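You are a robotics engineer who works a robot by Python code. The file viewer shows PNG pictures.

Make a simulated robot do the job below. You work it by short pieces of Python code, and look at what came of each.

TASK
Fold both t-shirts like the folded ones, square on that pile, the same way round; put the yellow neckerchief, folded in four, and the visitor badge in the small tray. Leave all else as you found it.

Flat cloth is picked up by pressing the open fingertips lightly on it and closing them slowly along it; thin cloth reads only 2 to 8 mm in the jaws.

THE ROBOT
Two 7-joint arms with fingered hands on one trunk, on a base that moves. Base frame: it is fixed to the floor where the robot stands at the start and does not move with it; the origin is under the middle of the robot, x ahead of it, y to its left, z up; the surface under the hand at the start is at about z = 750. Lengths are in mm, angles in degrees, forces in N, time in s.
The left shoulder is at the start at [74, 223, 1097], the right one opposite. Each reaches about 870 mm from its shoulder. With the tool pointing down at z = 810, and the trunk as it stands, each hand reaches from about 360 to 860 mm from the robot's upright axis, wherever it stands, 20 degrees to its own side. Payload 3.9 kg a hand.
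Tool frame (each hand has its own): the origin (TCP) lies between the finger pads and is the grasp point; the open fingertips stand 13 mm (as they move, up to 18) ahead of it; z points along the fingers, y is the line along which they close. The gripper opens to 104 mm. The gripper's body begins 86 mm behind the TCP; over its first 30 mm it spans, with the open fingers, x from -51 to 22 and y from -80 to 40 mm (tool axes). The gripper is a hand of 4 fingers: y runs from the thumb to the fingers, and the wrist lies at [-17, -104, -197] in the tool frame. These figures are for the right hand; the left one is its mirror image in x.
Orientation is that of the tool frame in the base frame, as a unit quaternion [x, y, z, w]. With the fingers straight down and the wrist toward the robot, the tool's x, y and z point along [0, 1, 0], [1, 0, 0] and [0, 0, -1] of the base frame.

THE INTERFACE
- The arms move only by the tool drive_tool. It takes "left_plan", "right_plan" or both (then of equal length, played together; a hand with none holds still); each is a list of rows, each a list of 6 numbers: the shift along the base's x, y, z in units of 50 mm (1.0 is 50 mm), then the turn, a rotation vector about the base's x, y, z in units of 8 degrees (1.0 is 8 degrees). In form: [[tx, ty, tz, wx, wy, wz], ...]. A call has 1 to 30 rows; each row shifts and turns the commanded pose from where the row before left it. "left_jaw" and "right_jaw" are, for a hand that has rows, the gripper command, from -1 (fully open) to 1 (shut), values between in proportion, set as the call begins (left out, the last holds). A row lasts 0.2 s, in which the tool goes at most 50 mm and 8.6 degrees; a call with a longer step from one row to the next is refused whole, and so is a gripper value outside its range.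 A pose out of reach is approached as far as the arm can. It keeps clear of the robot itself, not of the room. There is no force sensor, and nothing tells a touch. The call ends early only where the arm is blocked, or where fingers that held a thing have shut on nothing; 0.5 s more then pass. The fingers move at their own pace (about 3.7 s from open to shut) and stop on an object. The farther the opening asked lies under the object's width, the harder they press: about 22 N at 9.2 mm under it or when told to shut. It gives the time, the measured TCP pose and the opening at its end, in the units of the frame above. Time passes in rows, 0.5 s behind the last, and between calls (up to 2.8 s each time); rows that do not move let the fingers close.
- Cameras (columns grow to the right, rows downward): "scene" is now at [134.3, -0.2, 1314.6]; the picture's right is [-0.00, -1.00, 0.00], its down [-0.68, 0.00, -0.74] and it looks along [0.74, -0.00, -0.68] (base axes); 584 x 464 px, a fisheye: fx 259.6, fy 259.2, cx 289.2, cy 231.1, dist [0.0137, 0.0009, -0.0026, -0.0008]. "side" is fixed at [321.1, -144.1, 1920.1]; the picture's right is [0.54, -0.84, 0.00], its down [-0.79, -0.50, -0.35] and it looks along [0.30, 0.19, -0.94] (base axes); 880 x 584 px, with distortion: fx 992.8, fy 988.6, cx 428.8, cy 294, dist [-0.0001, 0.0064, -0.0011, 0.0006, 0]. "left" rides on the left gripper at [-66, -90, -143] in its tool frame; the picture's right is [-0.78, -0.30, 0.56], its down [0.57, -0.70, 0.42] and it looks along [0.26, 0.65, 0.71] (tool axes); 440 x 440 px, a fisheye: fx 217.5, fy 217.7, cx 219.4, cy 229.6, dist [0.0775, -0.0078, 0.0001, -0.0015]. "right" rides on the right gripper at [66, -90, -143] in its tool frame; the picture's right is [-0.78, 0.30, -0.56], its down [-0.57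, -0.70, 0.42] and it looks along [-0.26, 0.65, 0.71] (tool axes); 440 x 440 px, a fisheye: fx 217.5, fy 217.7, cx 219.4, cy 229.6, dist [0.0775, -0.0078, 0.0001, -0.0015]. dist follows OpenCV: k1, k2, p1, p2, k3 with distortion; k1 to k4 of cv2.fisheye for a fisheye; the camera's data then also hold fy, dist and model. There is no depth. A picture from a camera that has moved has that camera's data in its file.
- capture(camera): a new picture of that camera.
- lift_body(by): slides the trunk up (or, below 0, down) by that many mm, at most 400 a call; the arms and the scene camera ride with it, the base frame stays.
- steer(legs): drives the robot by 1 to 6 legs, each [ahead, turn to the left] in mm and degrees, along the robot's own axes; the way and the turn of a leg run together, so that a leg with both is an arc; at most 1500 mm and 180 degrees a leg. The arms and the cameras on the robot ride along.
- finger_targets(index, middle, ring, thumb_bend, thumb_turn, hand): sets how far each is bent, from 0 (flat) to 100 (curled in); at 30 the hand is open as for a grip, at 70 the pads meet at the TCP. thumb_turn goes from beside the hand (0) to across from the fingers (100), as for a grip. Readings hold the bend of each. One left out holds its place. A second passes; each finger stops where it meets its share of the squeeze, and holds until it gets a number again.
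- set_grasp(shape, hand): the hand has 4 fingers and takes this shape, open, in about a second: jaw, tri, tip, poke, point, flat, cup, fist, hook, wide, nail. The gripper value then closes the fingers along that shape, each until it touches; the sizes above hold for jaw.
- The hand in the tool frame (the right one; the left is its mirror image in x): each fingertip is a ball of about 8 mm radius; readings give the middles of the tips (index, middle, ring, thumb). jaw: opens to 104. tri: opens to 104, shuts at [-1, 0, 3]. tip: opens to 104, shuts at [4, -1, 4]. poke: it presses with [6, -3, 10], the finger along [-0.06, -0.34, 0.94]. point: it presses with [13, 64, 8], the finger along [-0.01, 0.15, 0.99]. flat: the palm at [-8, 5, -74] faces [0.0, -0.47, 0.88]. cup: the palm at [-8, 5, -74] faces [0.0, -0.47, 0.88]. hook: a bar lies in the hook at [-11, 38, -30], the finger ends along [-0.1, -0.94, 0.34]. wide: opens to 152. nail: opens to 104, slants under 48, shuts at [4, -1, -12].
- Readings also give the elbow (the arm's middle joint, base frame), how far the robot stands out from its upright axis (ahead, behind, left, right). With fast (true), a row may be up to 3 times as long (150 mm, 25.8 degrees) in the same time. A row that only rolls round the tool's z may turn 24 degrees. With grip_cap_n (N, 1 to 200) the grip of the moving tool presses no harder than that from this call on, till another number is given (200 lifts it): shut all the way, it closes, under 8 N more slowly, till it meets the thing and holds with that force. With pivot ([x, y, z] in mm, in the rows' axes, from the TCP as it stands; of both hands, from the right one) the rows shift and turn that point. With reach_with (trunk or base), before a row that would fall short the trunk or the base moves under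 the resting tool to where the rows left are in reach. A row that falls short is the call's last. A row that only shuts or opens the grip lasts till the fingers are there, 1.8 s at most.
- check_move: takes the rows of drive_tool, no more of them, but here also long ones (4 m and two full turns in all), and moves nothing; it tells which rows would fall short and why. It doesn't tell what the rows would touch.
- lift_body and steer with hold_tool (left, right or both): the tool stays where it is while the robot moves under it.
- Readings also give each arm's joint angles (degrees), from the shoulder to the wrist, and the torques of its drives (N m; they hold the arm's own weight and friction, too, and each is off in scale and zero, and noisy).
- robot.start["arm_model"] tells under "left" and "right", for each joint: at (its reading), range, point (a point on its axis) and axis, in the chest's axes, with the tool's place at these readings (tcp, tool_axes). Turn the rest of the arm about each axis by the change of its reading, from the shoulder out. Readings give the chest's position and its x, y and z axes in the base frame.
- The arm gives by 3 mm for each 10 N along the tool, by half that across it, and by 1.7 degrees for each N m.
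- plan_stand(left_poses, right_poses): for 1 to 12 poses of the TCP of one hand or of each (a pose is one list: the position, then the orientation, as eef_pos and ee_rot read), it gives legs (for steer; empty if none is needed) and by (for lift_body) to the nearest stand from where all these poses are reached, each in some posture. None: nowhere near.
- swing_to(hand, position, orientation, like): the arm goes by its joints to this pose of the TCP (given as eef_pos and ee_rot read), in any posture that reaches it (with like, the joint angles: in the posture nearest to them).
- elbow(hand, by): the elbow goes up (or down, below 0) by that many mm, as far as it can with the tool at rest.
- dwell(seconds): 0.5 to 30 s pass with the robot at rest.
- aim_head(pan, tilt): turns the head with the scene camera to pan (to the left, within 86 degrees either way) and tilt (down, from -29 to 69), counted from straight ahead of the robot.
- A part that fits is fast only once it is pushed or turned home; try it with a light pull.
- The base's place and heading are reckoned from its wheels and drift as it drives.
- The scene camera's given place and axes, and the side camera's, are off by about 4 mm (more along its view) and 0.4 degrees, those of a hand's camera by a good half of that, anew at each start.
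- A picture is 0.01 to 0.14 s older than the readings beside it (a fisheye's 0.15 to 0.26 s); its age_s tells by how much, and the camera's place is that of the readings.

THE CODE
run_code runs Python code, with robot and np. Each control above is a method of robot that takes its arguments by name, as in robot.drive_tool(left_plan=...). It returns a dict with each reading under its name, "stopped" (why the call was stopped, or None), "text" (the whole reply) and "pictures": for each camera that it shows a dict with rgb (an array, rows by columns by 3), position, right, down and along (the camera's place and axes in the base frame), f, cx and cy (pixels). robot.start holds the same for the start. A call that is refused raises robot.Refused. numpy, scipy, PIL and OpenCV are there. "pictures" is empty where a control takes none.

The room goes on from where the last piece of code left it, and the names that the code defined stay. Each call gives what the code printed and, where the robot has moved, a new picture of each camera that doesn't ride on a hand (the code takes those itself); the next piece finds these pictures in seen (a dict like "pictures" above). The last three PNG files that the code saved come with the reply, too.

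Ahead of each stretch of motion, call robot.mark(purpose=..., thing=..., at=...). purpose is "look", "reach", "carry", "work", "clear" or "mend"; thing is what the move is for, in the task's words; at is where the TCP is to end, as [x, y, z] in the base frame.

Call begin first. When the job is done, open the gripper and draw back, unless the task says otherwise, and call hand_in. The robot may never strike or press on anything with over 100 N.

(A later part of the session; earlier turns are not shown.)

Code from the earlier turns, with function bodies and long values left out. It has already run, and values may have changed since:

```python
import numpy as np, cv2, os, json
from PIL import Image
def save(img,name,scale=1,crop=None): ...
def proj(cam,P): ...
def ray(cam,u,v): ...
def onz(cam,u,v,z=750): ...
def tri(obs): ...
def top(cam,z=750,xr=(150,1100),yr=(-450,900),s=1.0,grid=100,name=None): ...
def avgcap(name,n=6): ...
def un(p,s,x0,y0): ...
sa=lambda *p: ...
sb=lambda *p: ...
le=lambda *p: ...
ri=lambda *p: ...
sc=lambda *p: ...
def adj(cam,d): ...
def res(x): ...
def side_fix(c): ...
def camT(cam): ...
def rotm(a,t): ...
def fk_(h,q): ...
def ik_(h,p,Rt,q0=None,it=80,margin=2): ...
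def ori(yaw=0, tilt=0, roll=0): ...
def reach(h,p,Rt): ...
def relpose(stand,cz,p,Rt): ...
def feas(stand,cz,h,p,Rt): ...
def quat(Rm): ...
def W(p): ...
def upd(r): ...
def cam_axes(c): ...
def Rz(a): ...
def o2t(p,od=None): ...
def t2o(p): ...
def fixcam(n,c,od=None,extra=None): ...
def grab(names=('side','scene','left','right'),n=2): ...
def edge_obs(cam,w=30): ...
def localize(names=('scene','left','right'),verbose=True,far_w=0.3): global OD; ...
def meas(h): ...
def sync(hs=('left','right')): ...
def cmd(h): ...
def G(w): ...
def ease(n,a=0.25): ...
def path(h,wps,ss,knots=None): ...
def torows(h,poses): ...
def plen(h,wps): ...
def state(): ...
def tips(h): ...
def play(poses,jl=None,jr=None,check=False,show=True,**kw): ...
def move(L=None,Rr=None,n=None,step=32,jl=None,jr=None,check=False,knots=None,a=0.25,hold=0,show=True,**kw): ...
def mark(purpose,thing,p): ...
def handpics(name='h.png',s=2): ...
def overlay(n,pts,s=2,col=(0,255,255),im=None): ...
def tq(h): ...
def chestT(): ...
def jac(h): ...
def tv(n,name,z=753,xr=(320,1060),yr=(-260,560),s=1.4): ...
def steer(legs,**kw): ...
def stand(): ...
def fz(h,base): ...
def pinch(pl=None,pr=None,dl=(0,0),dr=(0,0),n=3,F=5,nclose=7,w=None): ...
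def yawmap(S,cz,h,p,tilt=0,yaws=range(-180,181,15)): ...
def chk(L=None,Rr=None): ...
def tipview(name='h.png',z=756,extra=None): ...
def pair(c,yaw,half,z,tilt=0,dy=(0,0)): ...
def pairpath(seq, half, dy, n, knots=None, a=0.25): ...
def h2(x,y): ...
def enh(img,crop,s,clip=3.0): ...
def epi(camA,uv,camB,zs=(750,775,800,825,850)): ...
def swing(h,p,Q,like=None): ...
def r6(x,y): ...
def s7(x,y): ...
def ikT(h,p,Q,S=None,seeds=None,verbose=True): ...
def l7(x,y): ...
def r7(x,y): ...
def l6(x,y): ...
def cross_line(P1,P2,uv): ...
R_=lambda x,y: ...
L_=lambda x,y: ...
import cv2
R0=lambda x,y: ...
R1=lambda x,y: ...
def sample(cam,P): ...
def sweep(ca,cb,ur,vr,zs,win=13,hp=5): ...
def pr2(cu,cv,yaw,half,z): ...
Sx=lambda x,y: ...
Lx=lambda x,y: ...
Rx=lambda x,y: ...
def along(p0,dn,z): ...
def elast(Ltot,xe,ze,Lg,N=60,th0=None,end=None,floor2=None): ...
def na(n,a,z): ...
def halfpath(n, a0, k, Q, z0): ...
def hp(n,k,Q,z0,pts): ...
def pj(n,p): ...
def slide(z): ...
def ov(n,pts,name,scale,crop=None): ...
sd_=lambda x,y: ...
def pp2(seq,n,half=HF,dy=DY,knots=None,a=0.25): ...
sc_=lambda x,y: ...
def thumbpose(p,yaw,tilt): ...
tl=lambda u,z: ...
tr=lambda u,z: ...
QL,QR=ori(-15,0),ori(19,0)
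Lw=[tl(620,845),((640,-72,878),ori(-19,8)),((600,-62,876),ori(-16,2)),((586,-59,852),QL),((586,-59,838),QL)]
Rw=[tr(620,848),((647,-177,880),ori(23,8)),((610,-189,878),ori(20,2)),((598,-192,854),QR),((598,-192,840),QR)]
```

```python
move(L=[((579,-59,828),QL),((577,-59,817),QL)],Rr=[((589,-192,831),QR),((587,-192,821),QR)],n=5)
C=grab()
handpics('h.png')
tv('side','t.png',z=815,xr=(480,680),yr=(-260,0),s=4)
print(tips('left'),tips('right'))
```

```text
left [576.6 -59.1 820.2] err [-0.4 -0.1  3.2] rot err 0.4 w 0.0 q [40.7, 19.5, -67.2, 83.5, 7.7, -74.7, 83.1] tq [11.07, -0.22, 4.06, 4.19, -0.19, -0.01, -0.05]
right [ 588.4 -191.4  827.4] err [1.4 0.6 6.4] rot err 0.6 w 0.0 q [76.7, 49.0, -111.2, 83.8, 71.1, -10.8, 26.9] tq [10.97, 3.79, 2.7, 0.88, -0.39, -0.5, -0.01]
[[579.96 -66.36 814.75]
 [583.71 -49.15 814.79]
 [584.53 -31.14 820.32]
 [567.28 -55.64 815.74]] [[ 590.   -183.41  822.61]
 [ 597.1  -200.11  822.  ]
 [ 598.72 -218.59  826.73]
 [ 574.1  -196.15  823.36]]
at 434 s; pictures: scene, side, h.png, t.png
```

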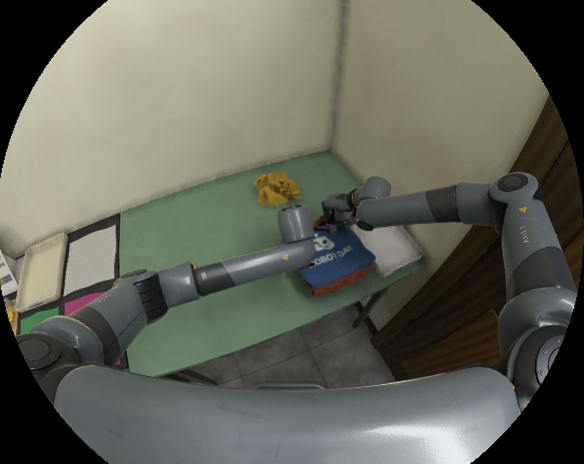

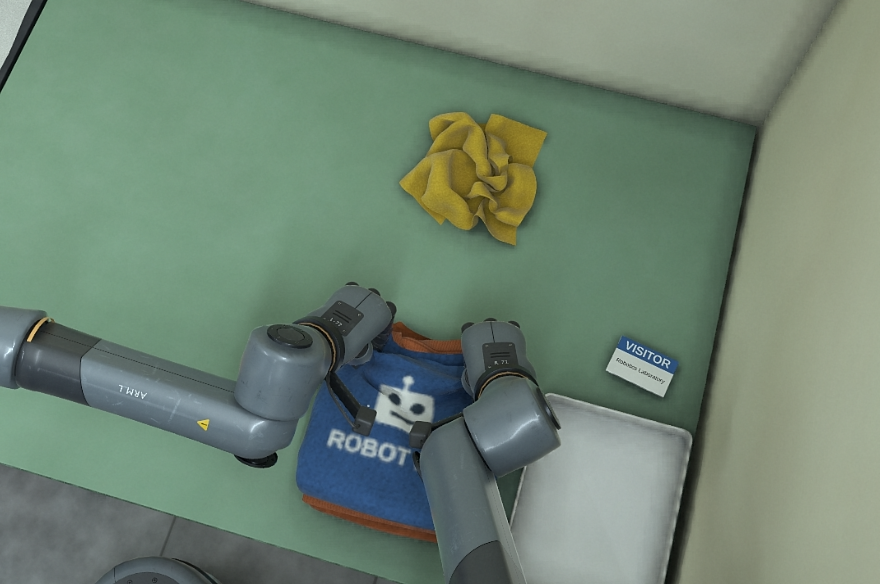

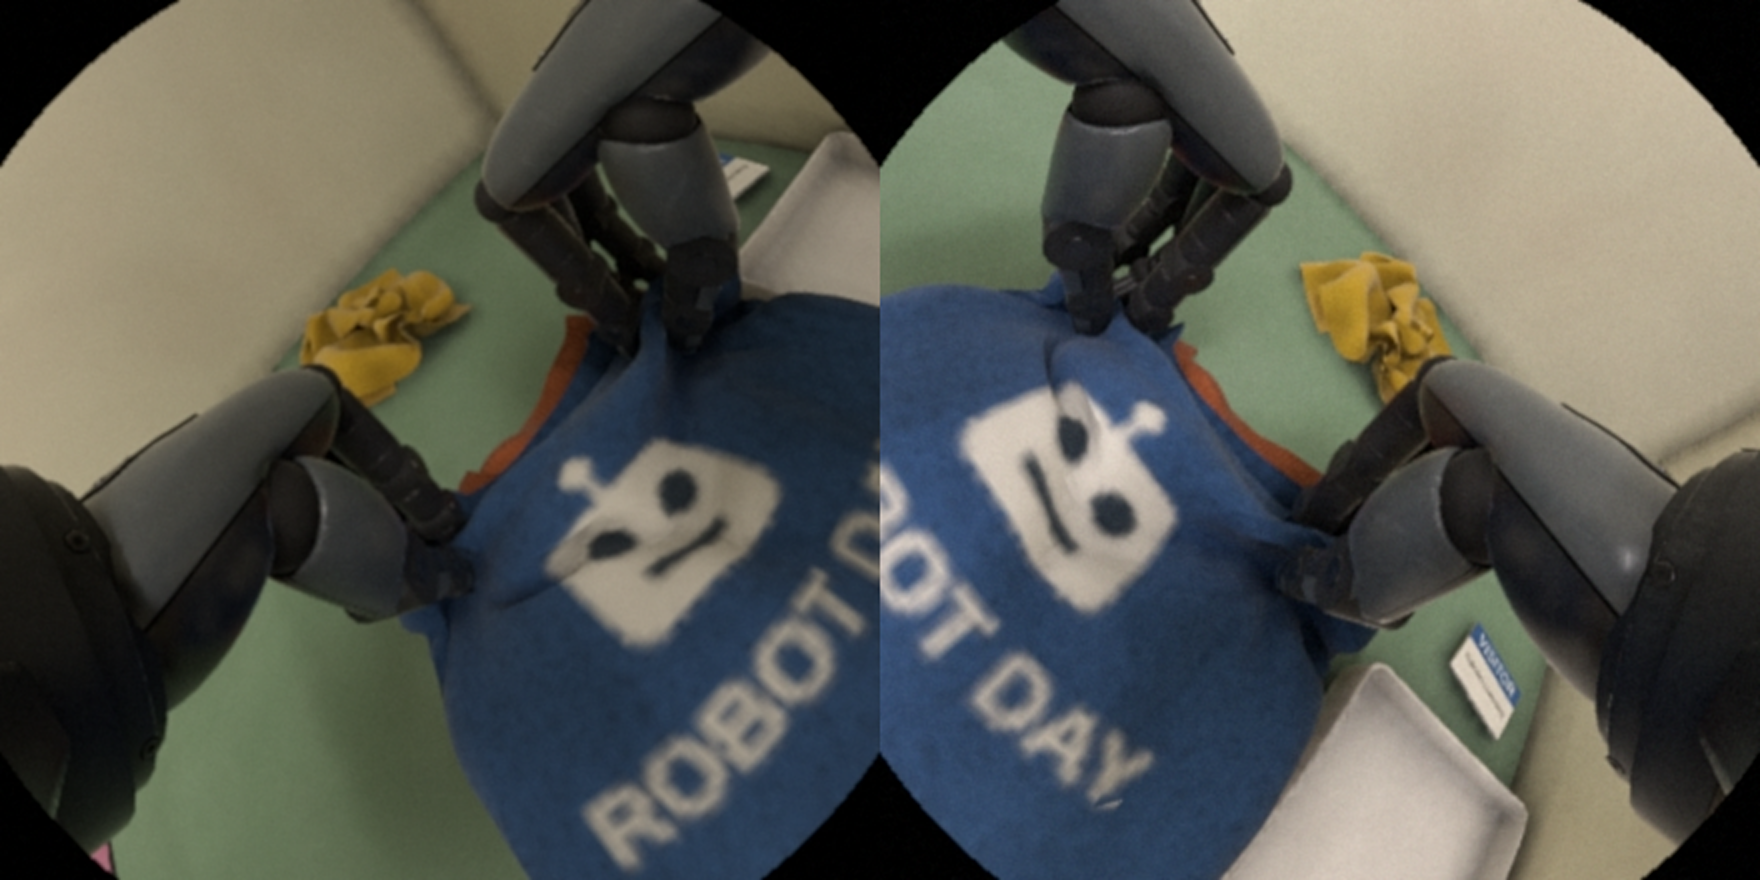

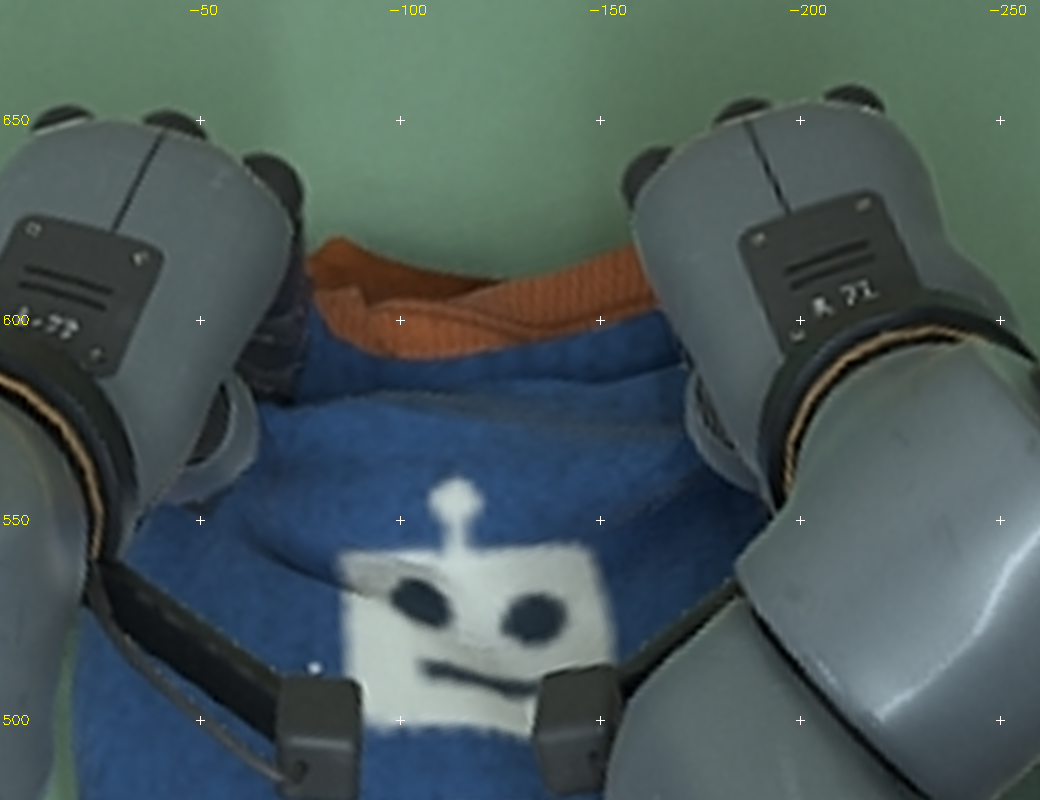

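```python
move(L=[((586,-59,817),ori(-13,-4))],Rr=[((596,-191,822),ori(17,-4))],n=8,jl=G(32),jr=G(32),hold=3,a=0.15)
C=grab()
handpics('h.png')
tv('side','t.png',z=815,xr=(480,680),yr=(-260,0),s=4)
print(tips('left'),tips('right'))
```

```text
left [585.9 -58.8 817.6] err [-0.1  0.2  0.6] rot err 0.4 w 17.6 q [42.9, 18.7, -65.8, 80.6, 14.0, -75.2, 81.2] tq [13.86, 0.08, 5.39, 4.67, -0.87, 0.11, -0.01]
right [ 596.9 -190.4  823.7] err [0.9 0.6 1.7] rot err 0.3 w 26.6 q [79.7, 44.7, -113.0, 80.0, 81.8, -15.6, 22.0] tq [15.29, 4.28, 4.75, -0.95, -0.68, 0.16, -0.05]
[[602.64 -71.84 812.28]
 [602.56 -50.96 812.52]
 [605.63 -31.03 815.12]
 [572.16 -55.15 817.55]] [[ 616.94 -175.04  818.28]
 [ 621.01 -194.4   819.79]
 [ 623.53 -214.96  822.24]
 [ 580.78 -194.21  822.56]]
at 437 s; pictures: scene, side, h.png, t.png
```

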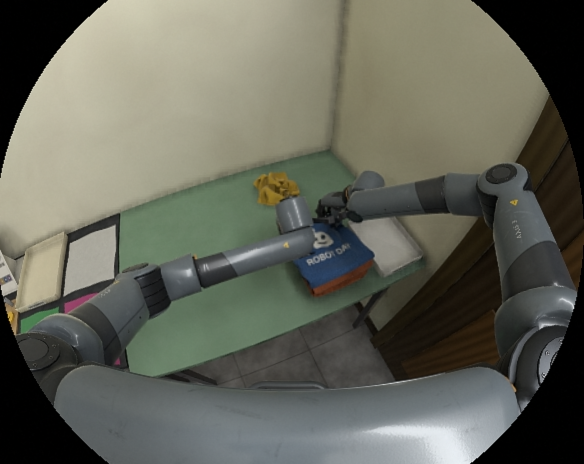

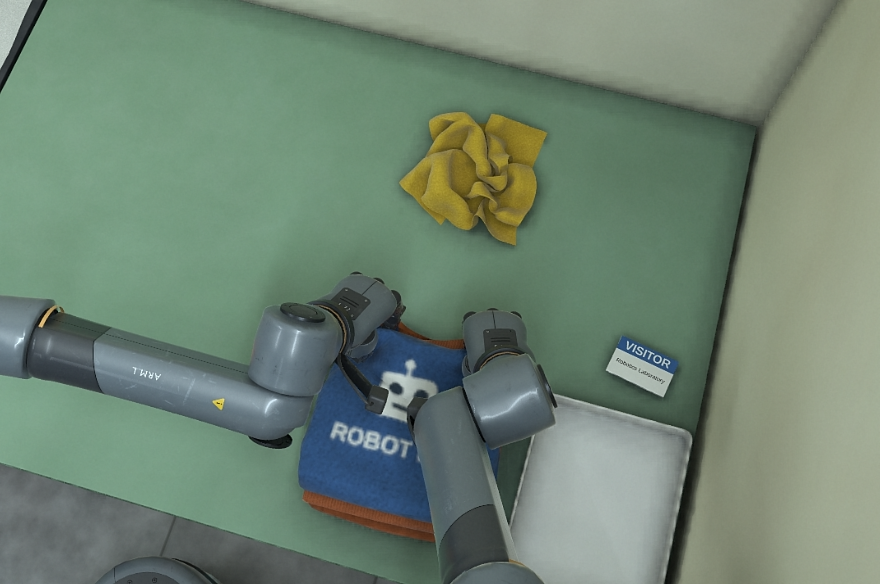

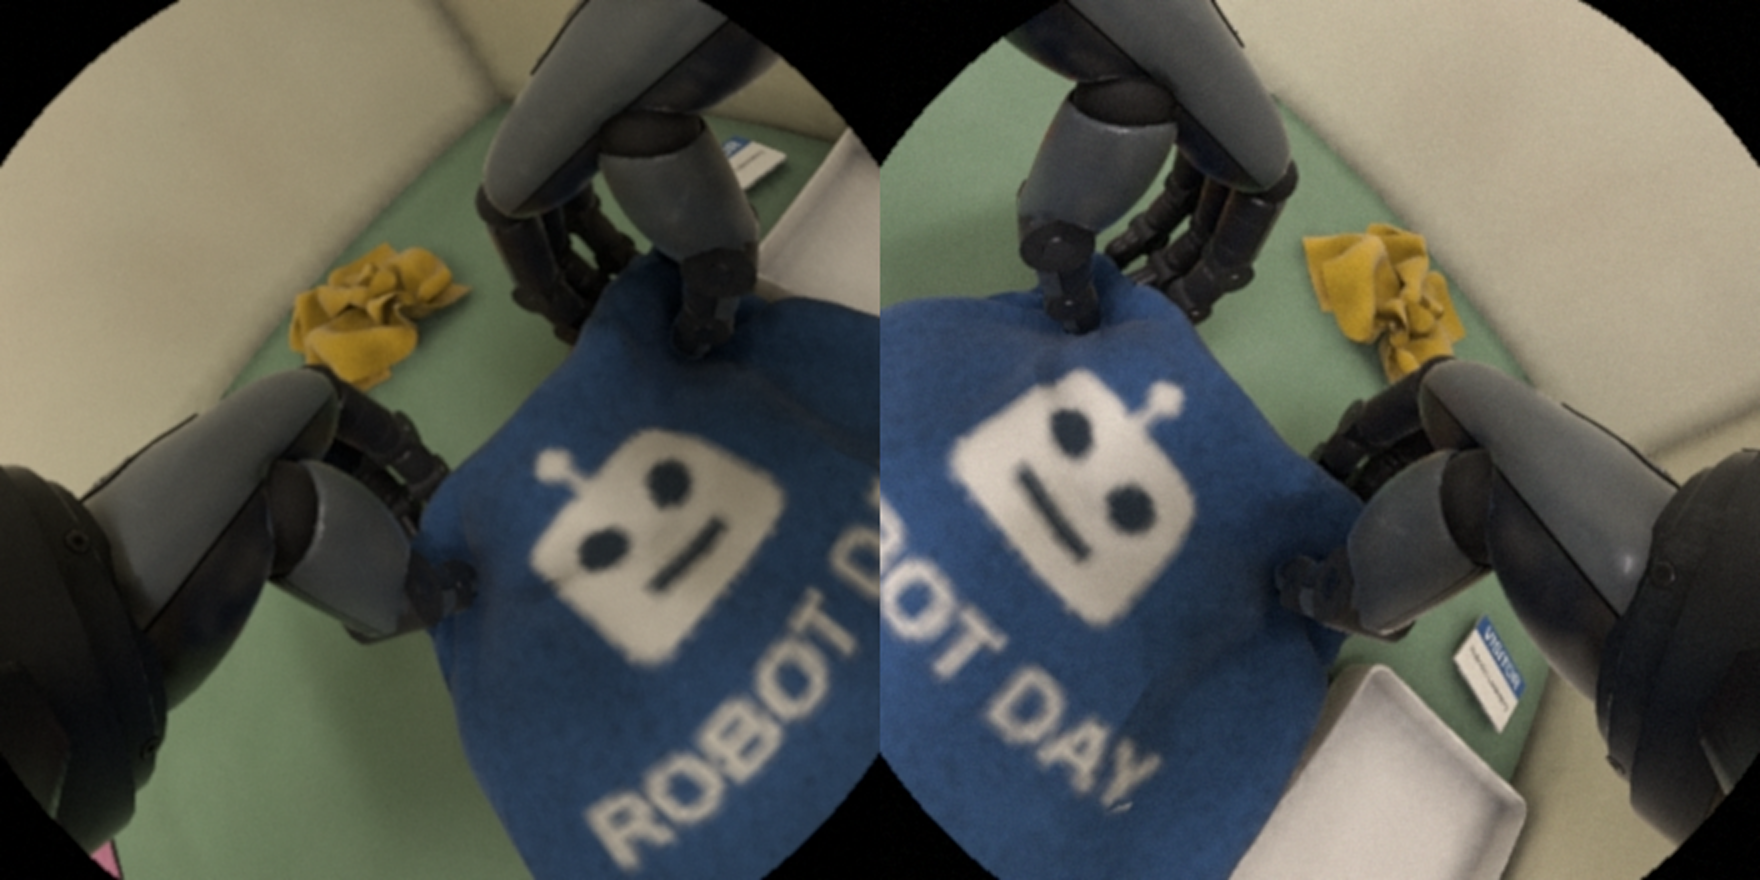

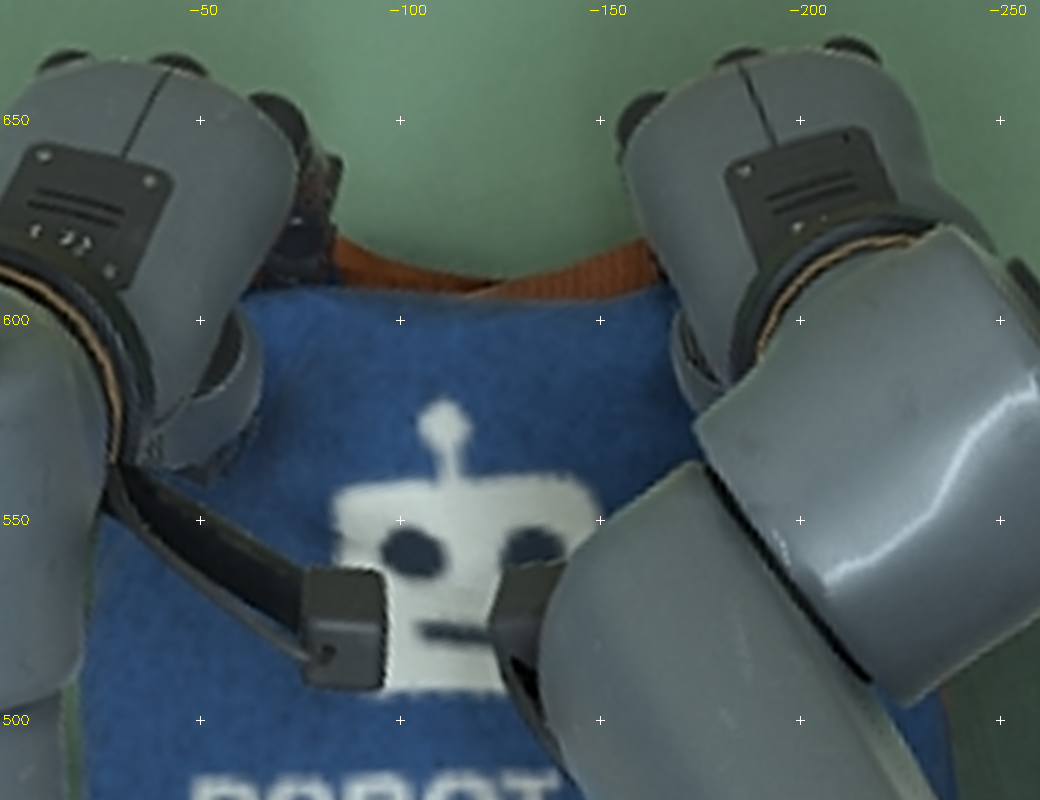

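```python
QL2,QR2=ori(-13,-10),ori(17,-10)
Lw=[((584,-58,832),ori(-13,-8)),((560,-57,836),QL2),((490,-57,838),QL2)]
Rw=[((593,-191,836),ori(17,-8)),((568,-191,840),QR2),((497,-193,842),QR2)]
print(chk(Lw+[((385,-59,838),QL2)],Rw+[((392,-196,842),QR2)]))
move(L=Lw,Rr=Rw,n=14,knots=[0,0.14,0.42,1],jl=G(70),jr=G(70),a=0.15)
C=grab()
handpics('h.png')
tv('side','t.png',z=820,xr=(340,680),yr=(-280,20),s=3)
print(tips('left'),tips('right'))
```

```text
every row is in reach
True
left [489.9 -57.  838.1] err [-0.1 -0.   0.1] rot err 0.4 w 61.2 q [38.4, 18.0, -66.6, 95.2, 14.7, -88.9, 84.7] tq [12.85, -1.11, 5.69, 5.71, -1.03, 0.06, -0.03]
right [ 497.1 -193.9  842. ] err [ 0.1 -0.9  0. ] rot err 0.2 w 69.8 q [83.3, 60.7, -117.9, 103.2, 62.5, -20.5, 38.7] tq [14.99, 3.71, 6.64, -0.17, -0.79, 0.48, 0.02]
[[523.51 -75.58 828.12]
 [527.67 -54.57 827.81]
 [527.76 -33.44 832.05]
 [451.94 -47.95 841.71]] [[ 533.37 -170.72  831.45]
 [ 540.09 -192.2   830.69]
 [ 547.   -213.08  834.75]
 [ 455.38 -206.43  845.76]]
at 440 s; pictures: scene, side, h.png, t.png
```

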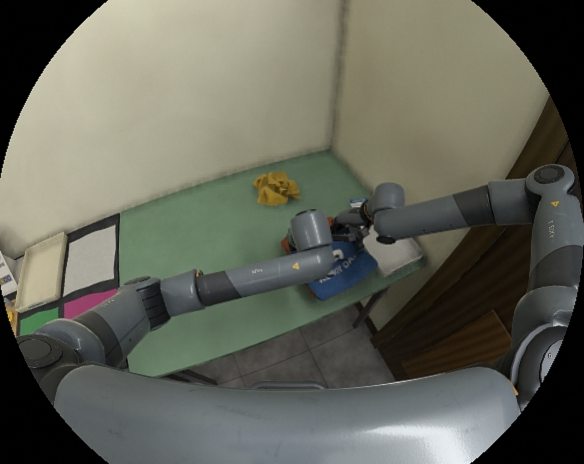

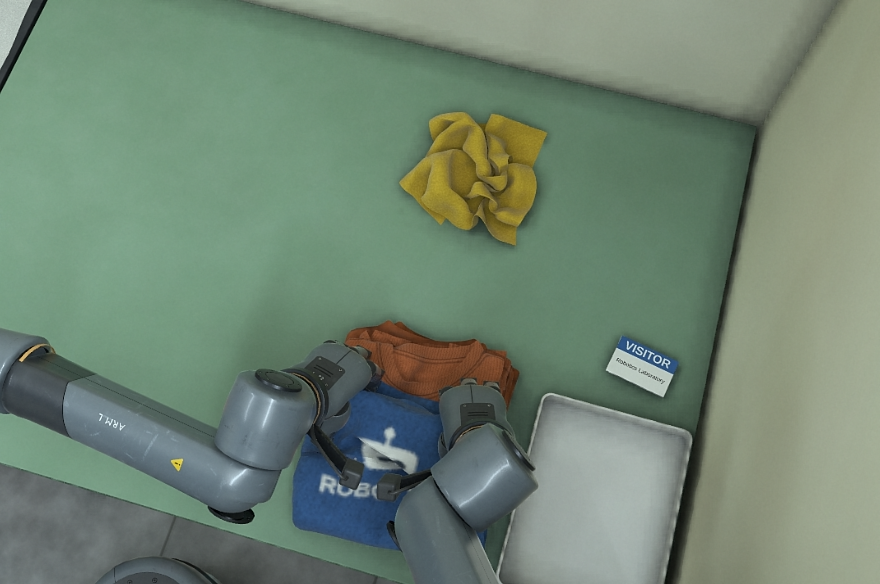

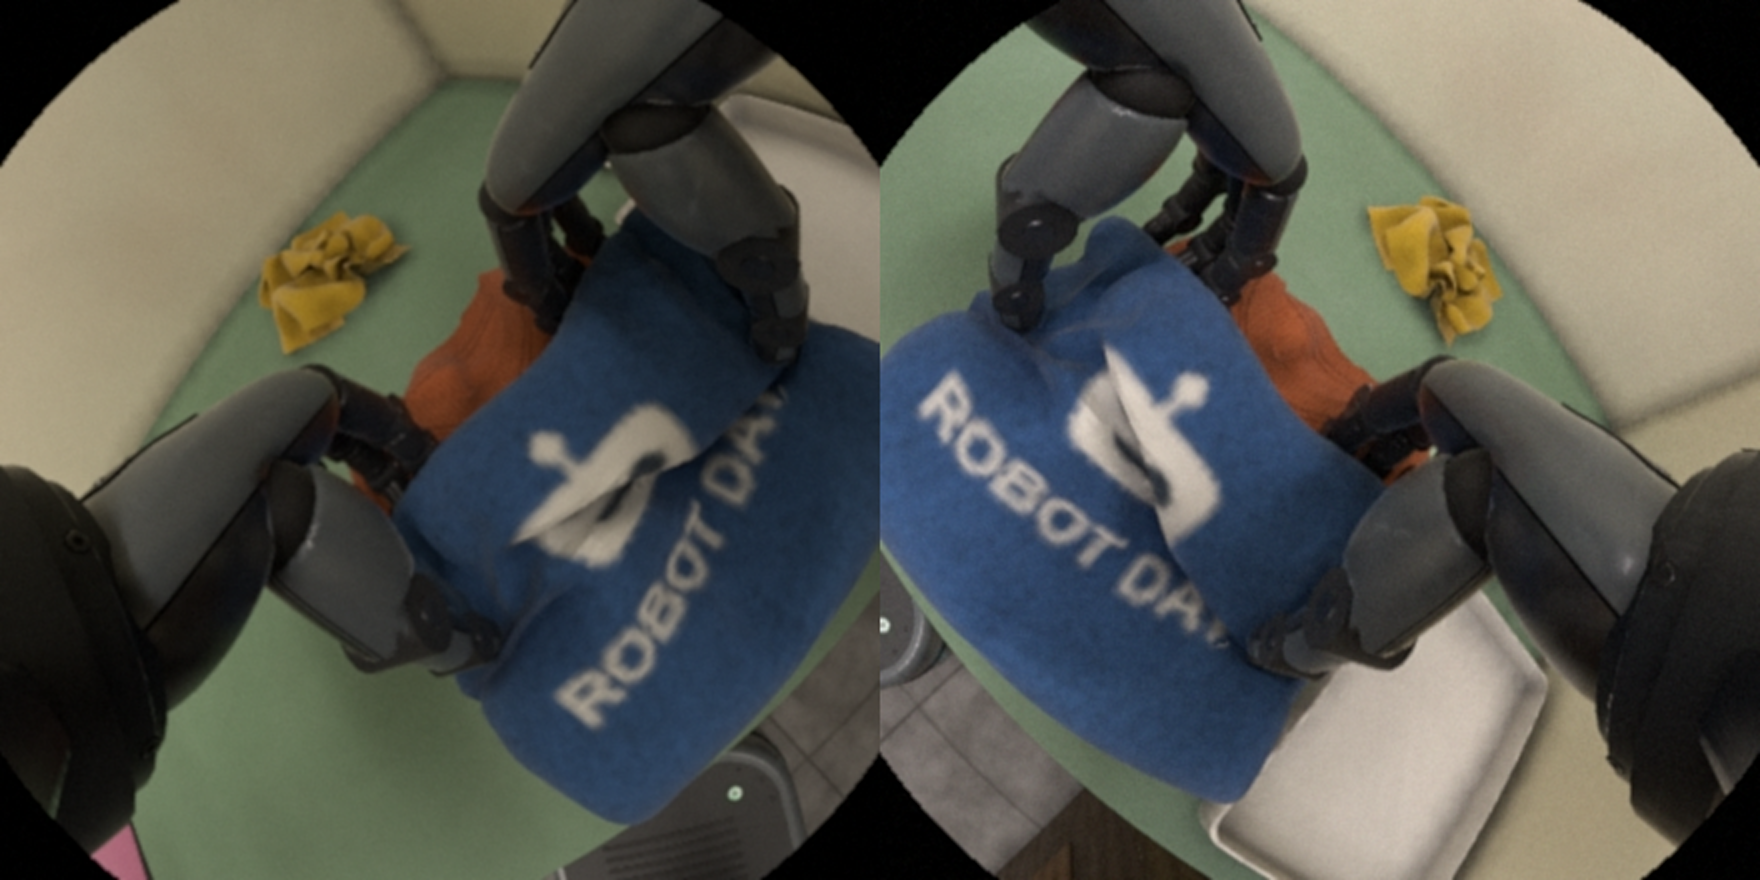

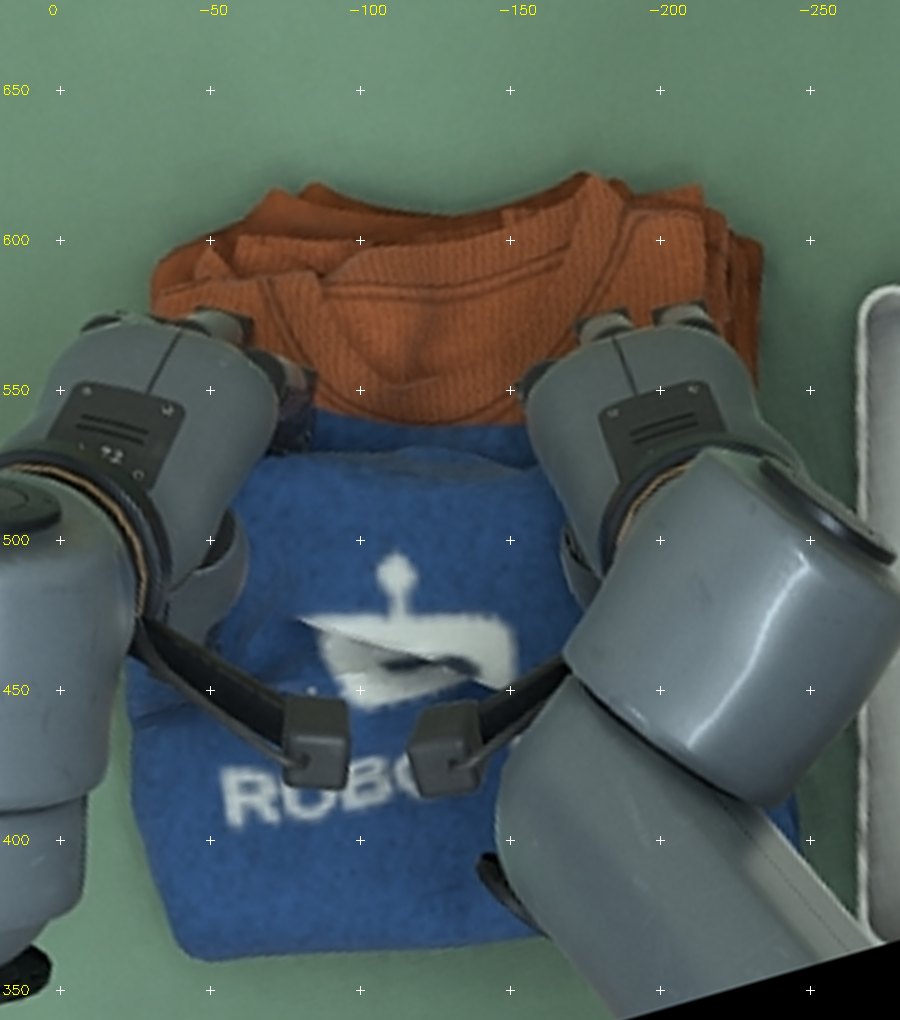

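```python
def fpose(p,yaw,tilt,w=70):
    Q=ori(yaw,tilt); return (np.array(p,float)-Q@np.array([0,w/2+8.,4]),Q)
fl_=lambda u,z,t=-18: fpose((u,-66,z),-13,t)
fr_=lambda u,z,t=-18: fpose((u+8,-181,z),17,t)
print(fl_(526,818)[0],fr_(527,821)[0])
Lw=[fl_(527,827,-16),fl_(526,816)]; Rw=[fr_(528,830,-16),fr_(527,820)]
print(chk(Lw+[fl_(605,812)],Rw+[fr_(605,815)]))
move(L=Lw,Rr=Rw,n=6)
C=grab()
handpics('h.png')
tv('side','t.png',z=815,xr=(340,680),yr=(-280,20),s=3)
print(tips('left'),tips('right'))
```

```text
[487.36 -57.08 835.09] [ 497.07 -192.6   838.09]
every row is in reach
True
left [487.8 -57.2 833.7] err [ 0.4 -0.1  0.6] rot err 0.5 w 61.2 q [39.0, 16.3, -62.7, 91.9, 22.6, -89.6, 80.6] tq [12.49, -1.11, 4.91, 5.75, -0.88, 0.15, 0.03]
right [ 497.1 -192.7  837.2] err [ 0.  -0.1  0.1] rot err 0.2 w 69.8 q [88.2, 53.9, -120.8, 98.6, 80.7, -26.1, 28.1] tq [15.32, 4.84, 5.59, -0.25, -0.87, 0.25, 0.09]
[[518.93 -74.98 818.78]
 [523.81 -54.46 818.52]
 [524.52 -33.45 823.26]
 [450.64 -48.32 842.61]] [[ 531.71 -170.06  821.13]
 [ 538.3  -191.58  820.33]
 [ 545.69 -212.31  824.25]
 [ 455.94 -205.28  847.39]]
at 442 s; pictures: scene, side, h.png, t.png
```

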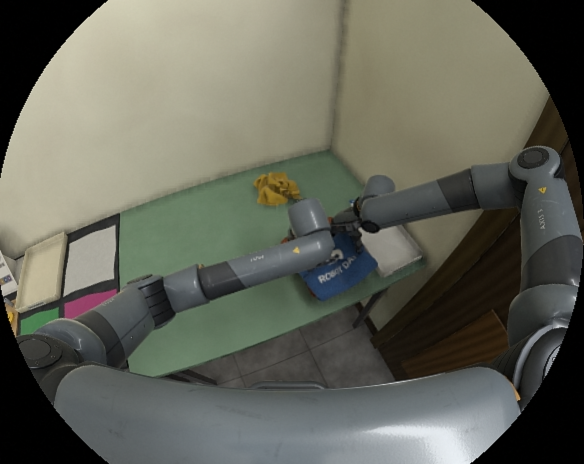

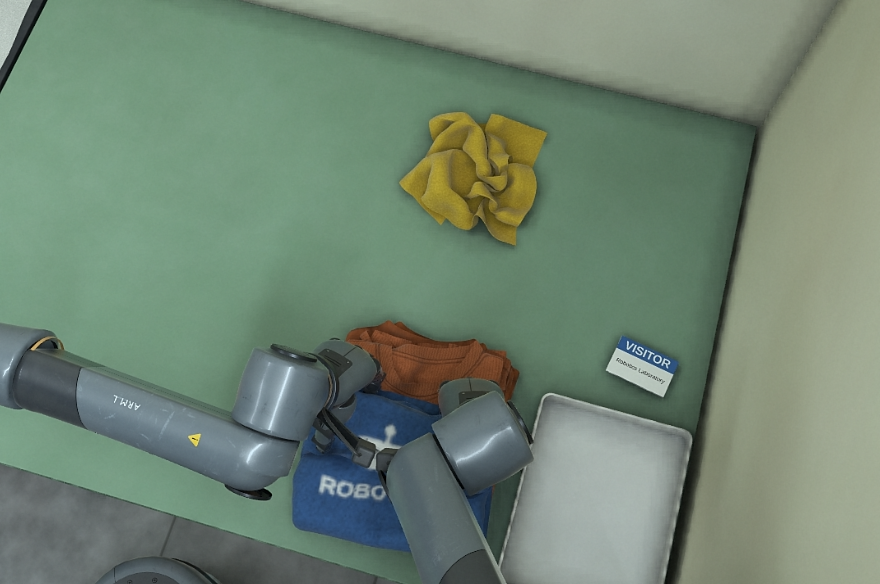

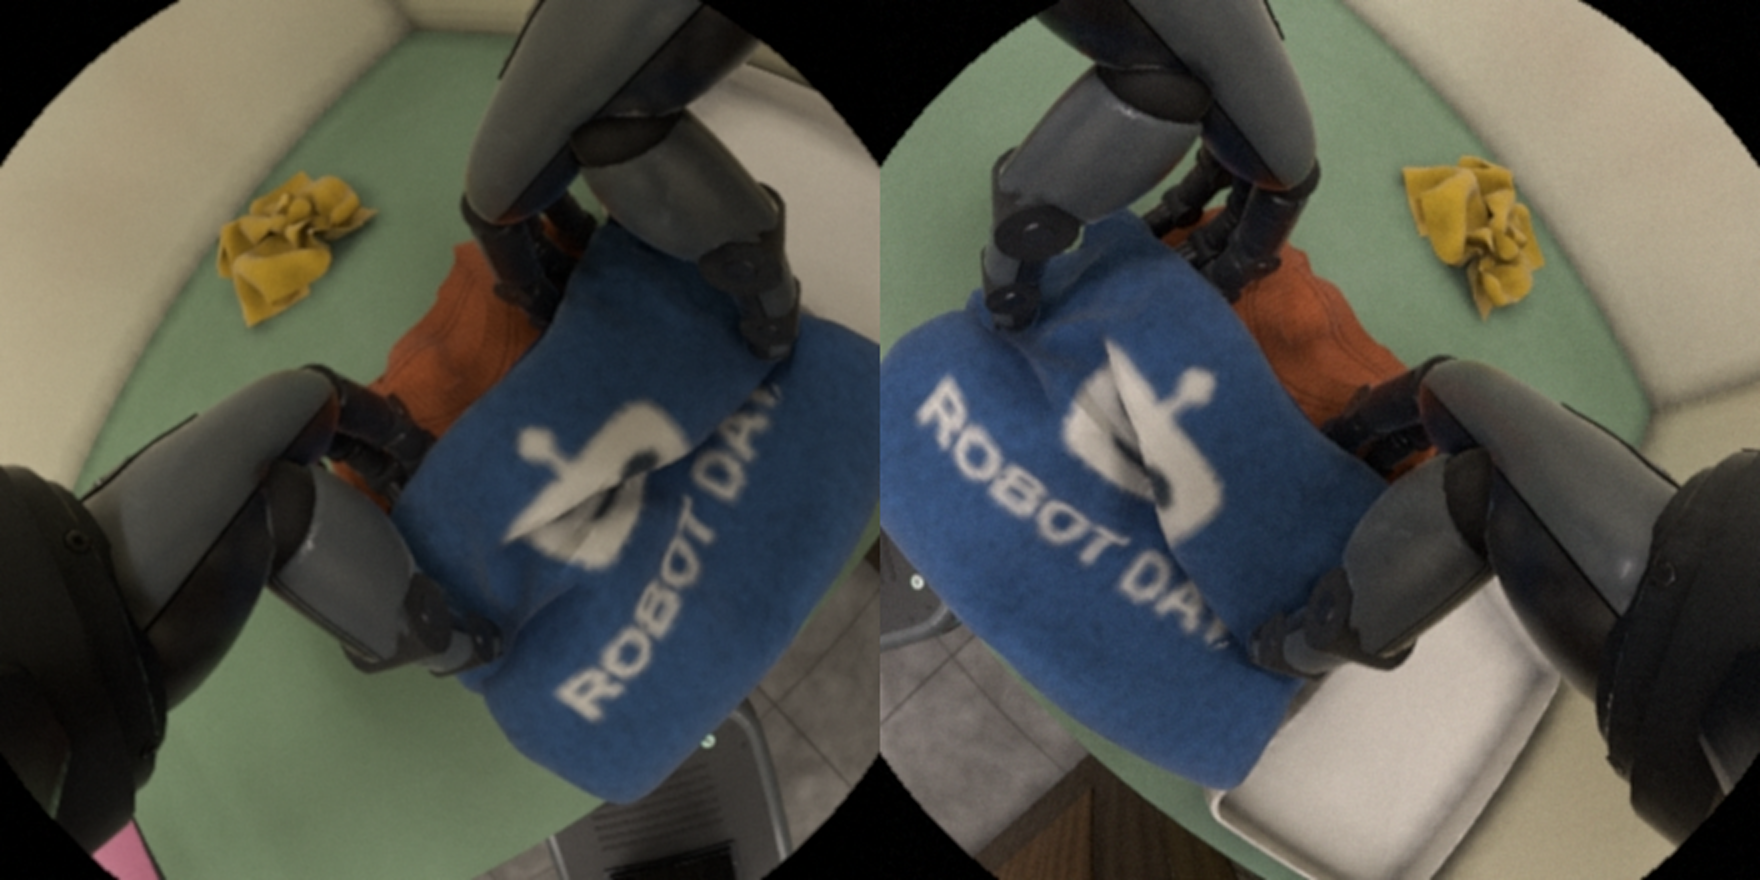

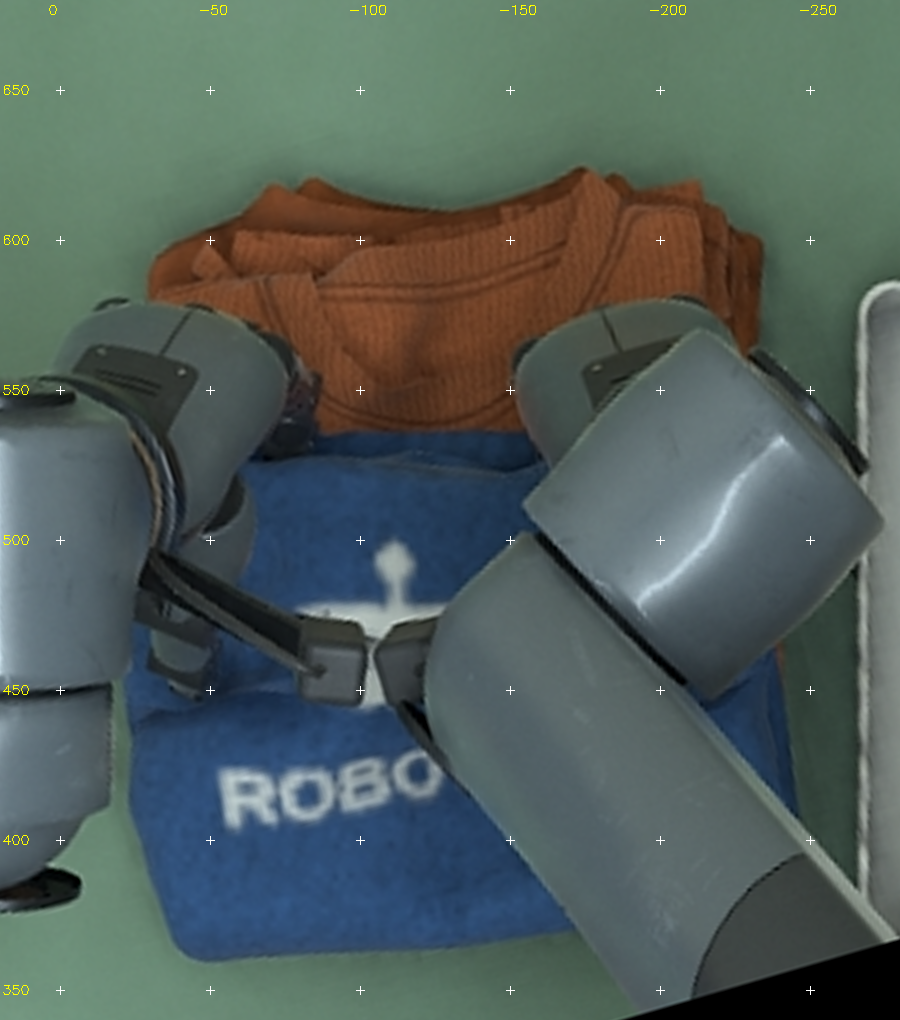

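```python
fl_=lambda u,z,t=-18,y=-17: fpose((u,-66,z),y,t)
fr_=lambda u,z,t=-18,y=21: fpose((u+8,-181,z),y,t)
Lw=[fl_(526,814),fl_(548,813)]; Rw=[fr_(527,816.5),fr_(549,815.5)]
move(L=Lw,Rr=Rw,n=9,knots=[0,0.3,1])
C=grab()
handpics('h.png')
tv('side','t.png',z=815,xr=(340,680),yr=(-280,20),s=3)
print(tips('left'),tips('right'))
```

```text
left [510.  -54.3 830. ] err [-0.1  0.1 -0.1] rot err 0.2 w 60.5 q [40.3, 17.6, -61.8, 89.3, 25.0, -85.9, 74.8] tq [14.56, -0.81, 6.01, 5.13, -1.26, 0.12, 0.01]
right [ 520.1 -196.1  832.8] err [ 0.1 -0.9  0.2] rot err 0.4 w 69.1 q [86.3, 50.1, -117.2, 91.5, 90.3, -27.7, 15.1] tq [16.23, 3.9, 6.69, -1.28, -0.82, 0.6, 0.03]
[[538.44 -73.52 814.58]
 [545.05 -53.06 814.53]
 [546.86 -32.47 819.35]
 [473.54 -42.97 839.07]] [[ 551.36 -172.11  816.62]
 [ 561.51 -192.11  817.31]
 [ 569.84 -212.48  819.85]
 [ 479.8  -211.42  842.91]]
at 445 s; pictures: scene, side, h.png, t.png
```

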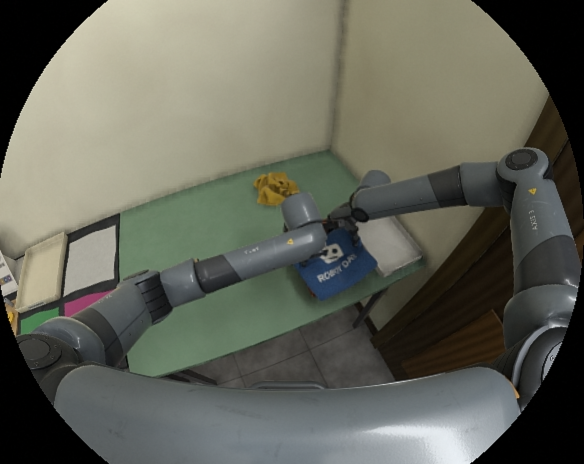

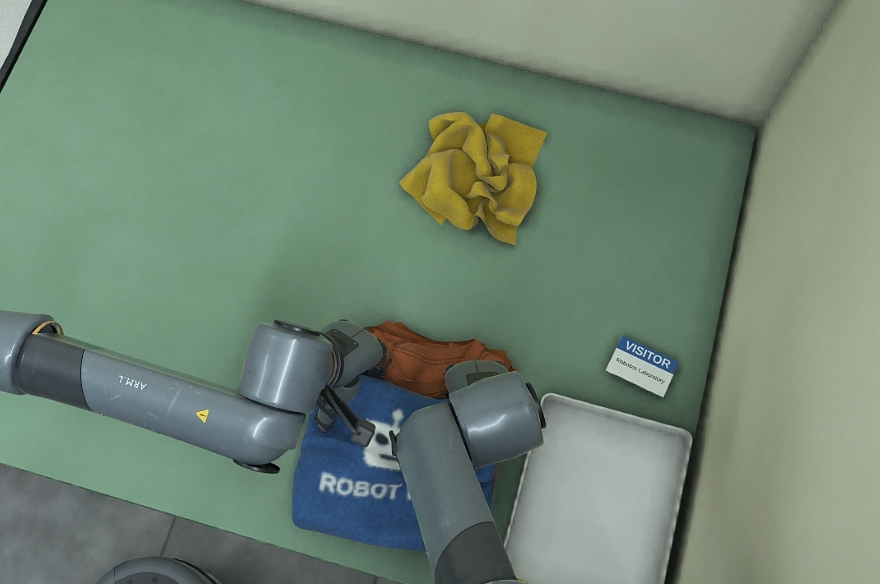

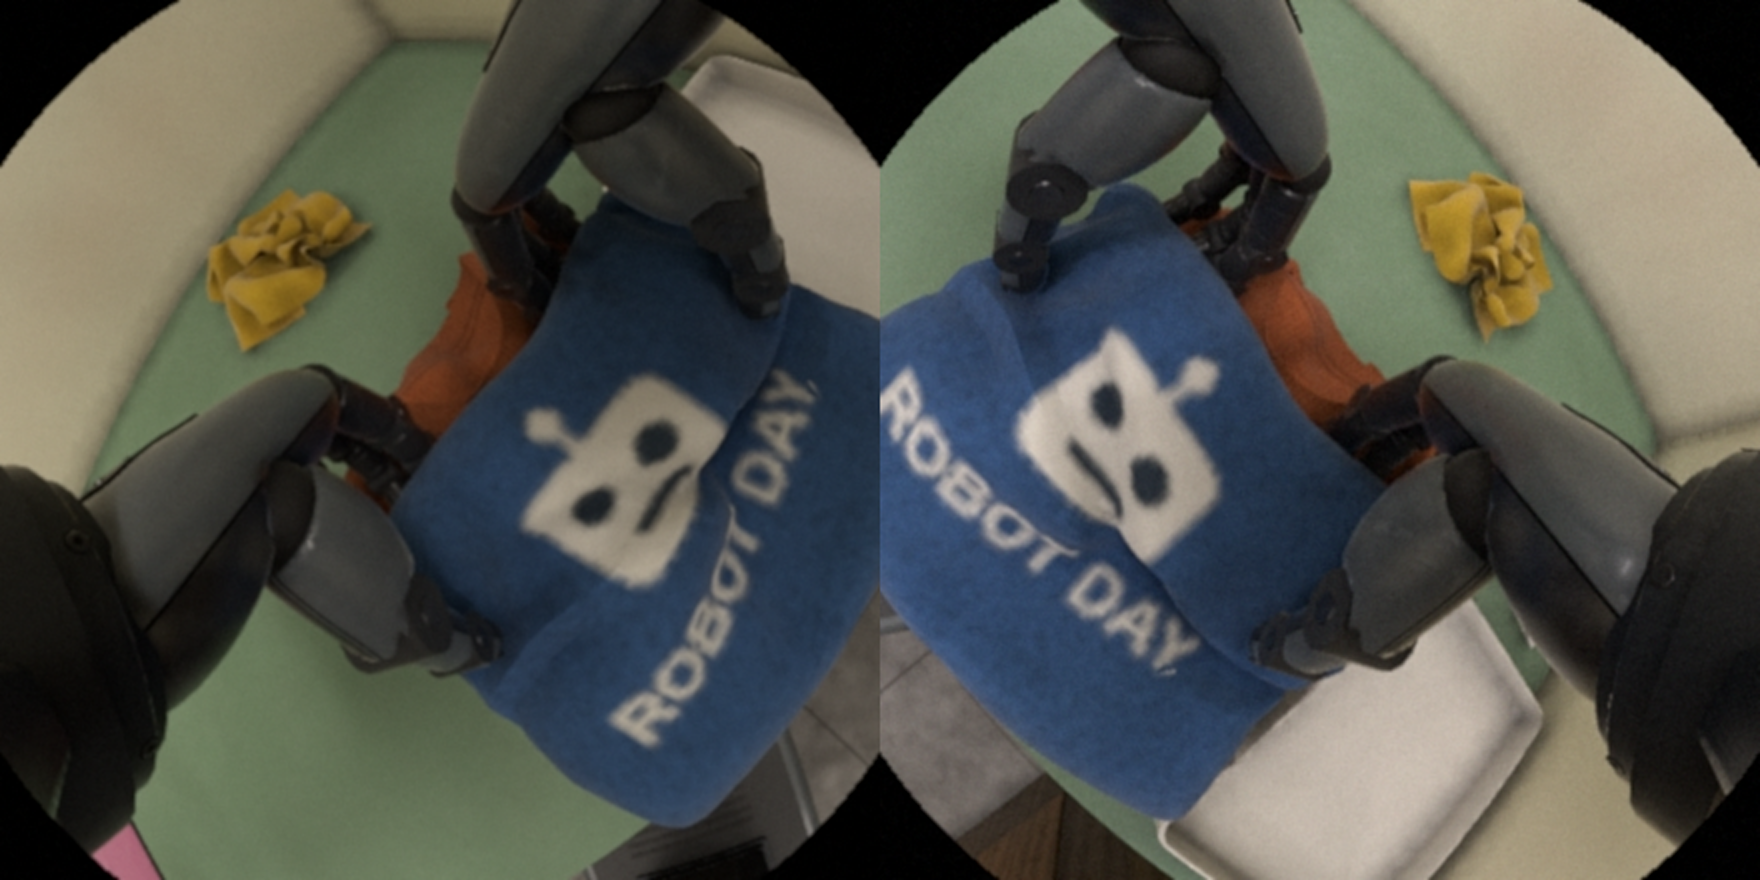

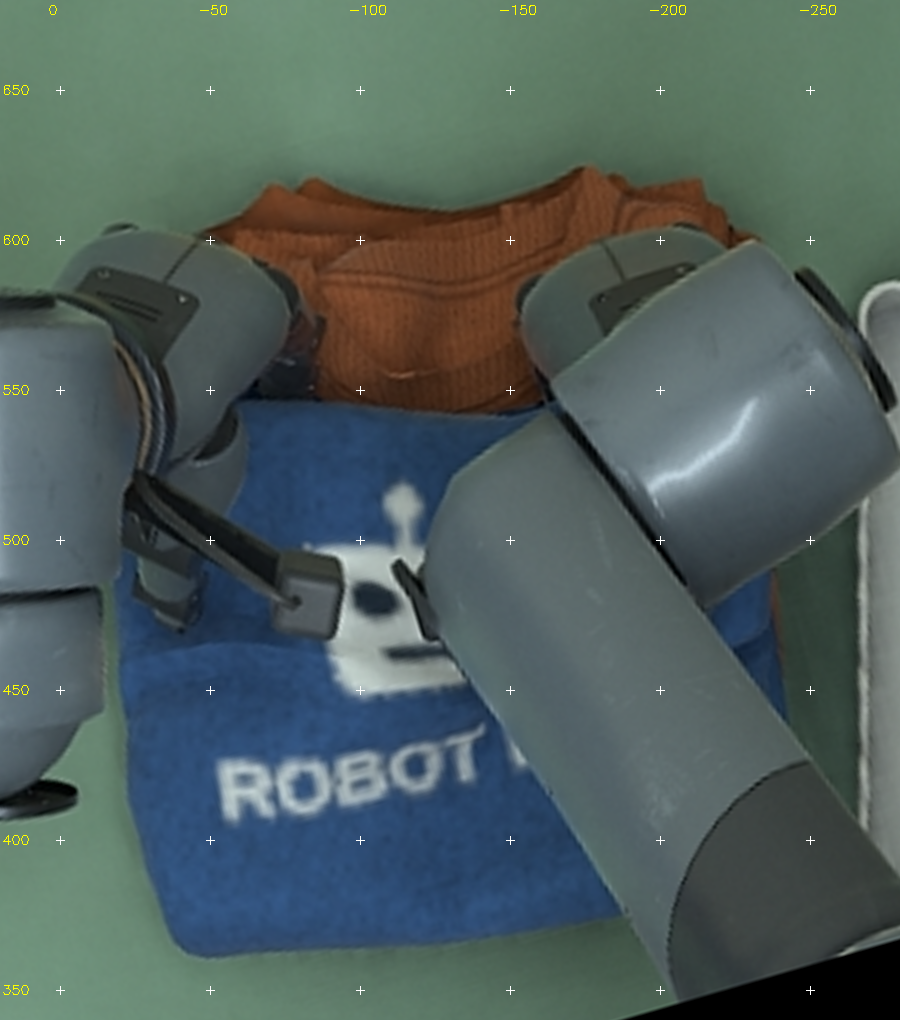

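```python
C=grab(n=6)
def gam(im,crop,s,g=0.55):
    x=im[crop[1]:crop[3],crop[0]:crop[2]].astype(np.float32)/255
    x=cv2.resize(x,None,fx=s,fy=s,interpolation=cv2.INTER_CUBIC)
    return (np.clip(x,0,1)**g*255).astype(np.uint8)
Image.fromarray(gam(C['side']['rgb'],(330,320,500,430),8)).save('a.png')
Image.fromarray(np.hstack([gam(C['left']['rgb'],(160,90,320,270),5),gam(C['right']['rgb'],(110,80,270,260),5)])).save('b.png')
Image.fromarray(gam(C['scene']['rgb'],(275,190,395,310),8,0.7)).save('c.png')
```

```text
at 445 s; pictures: a.png, b.png, c.png
```

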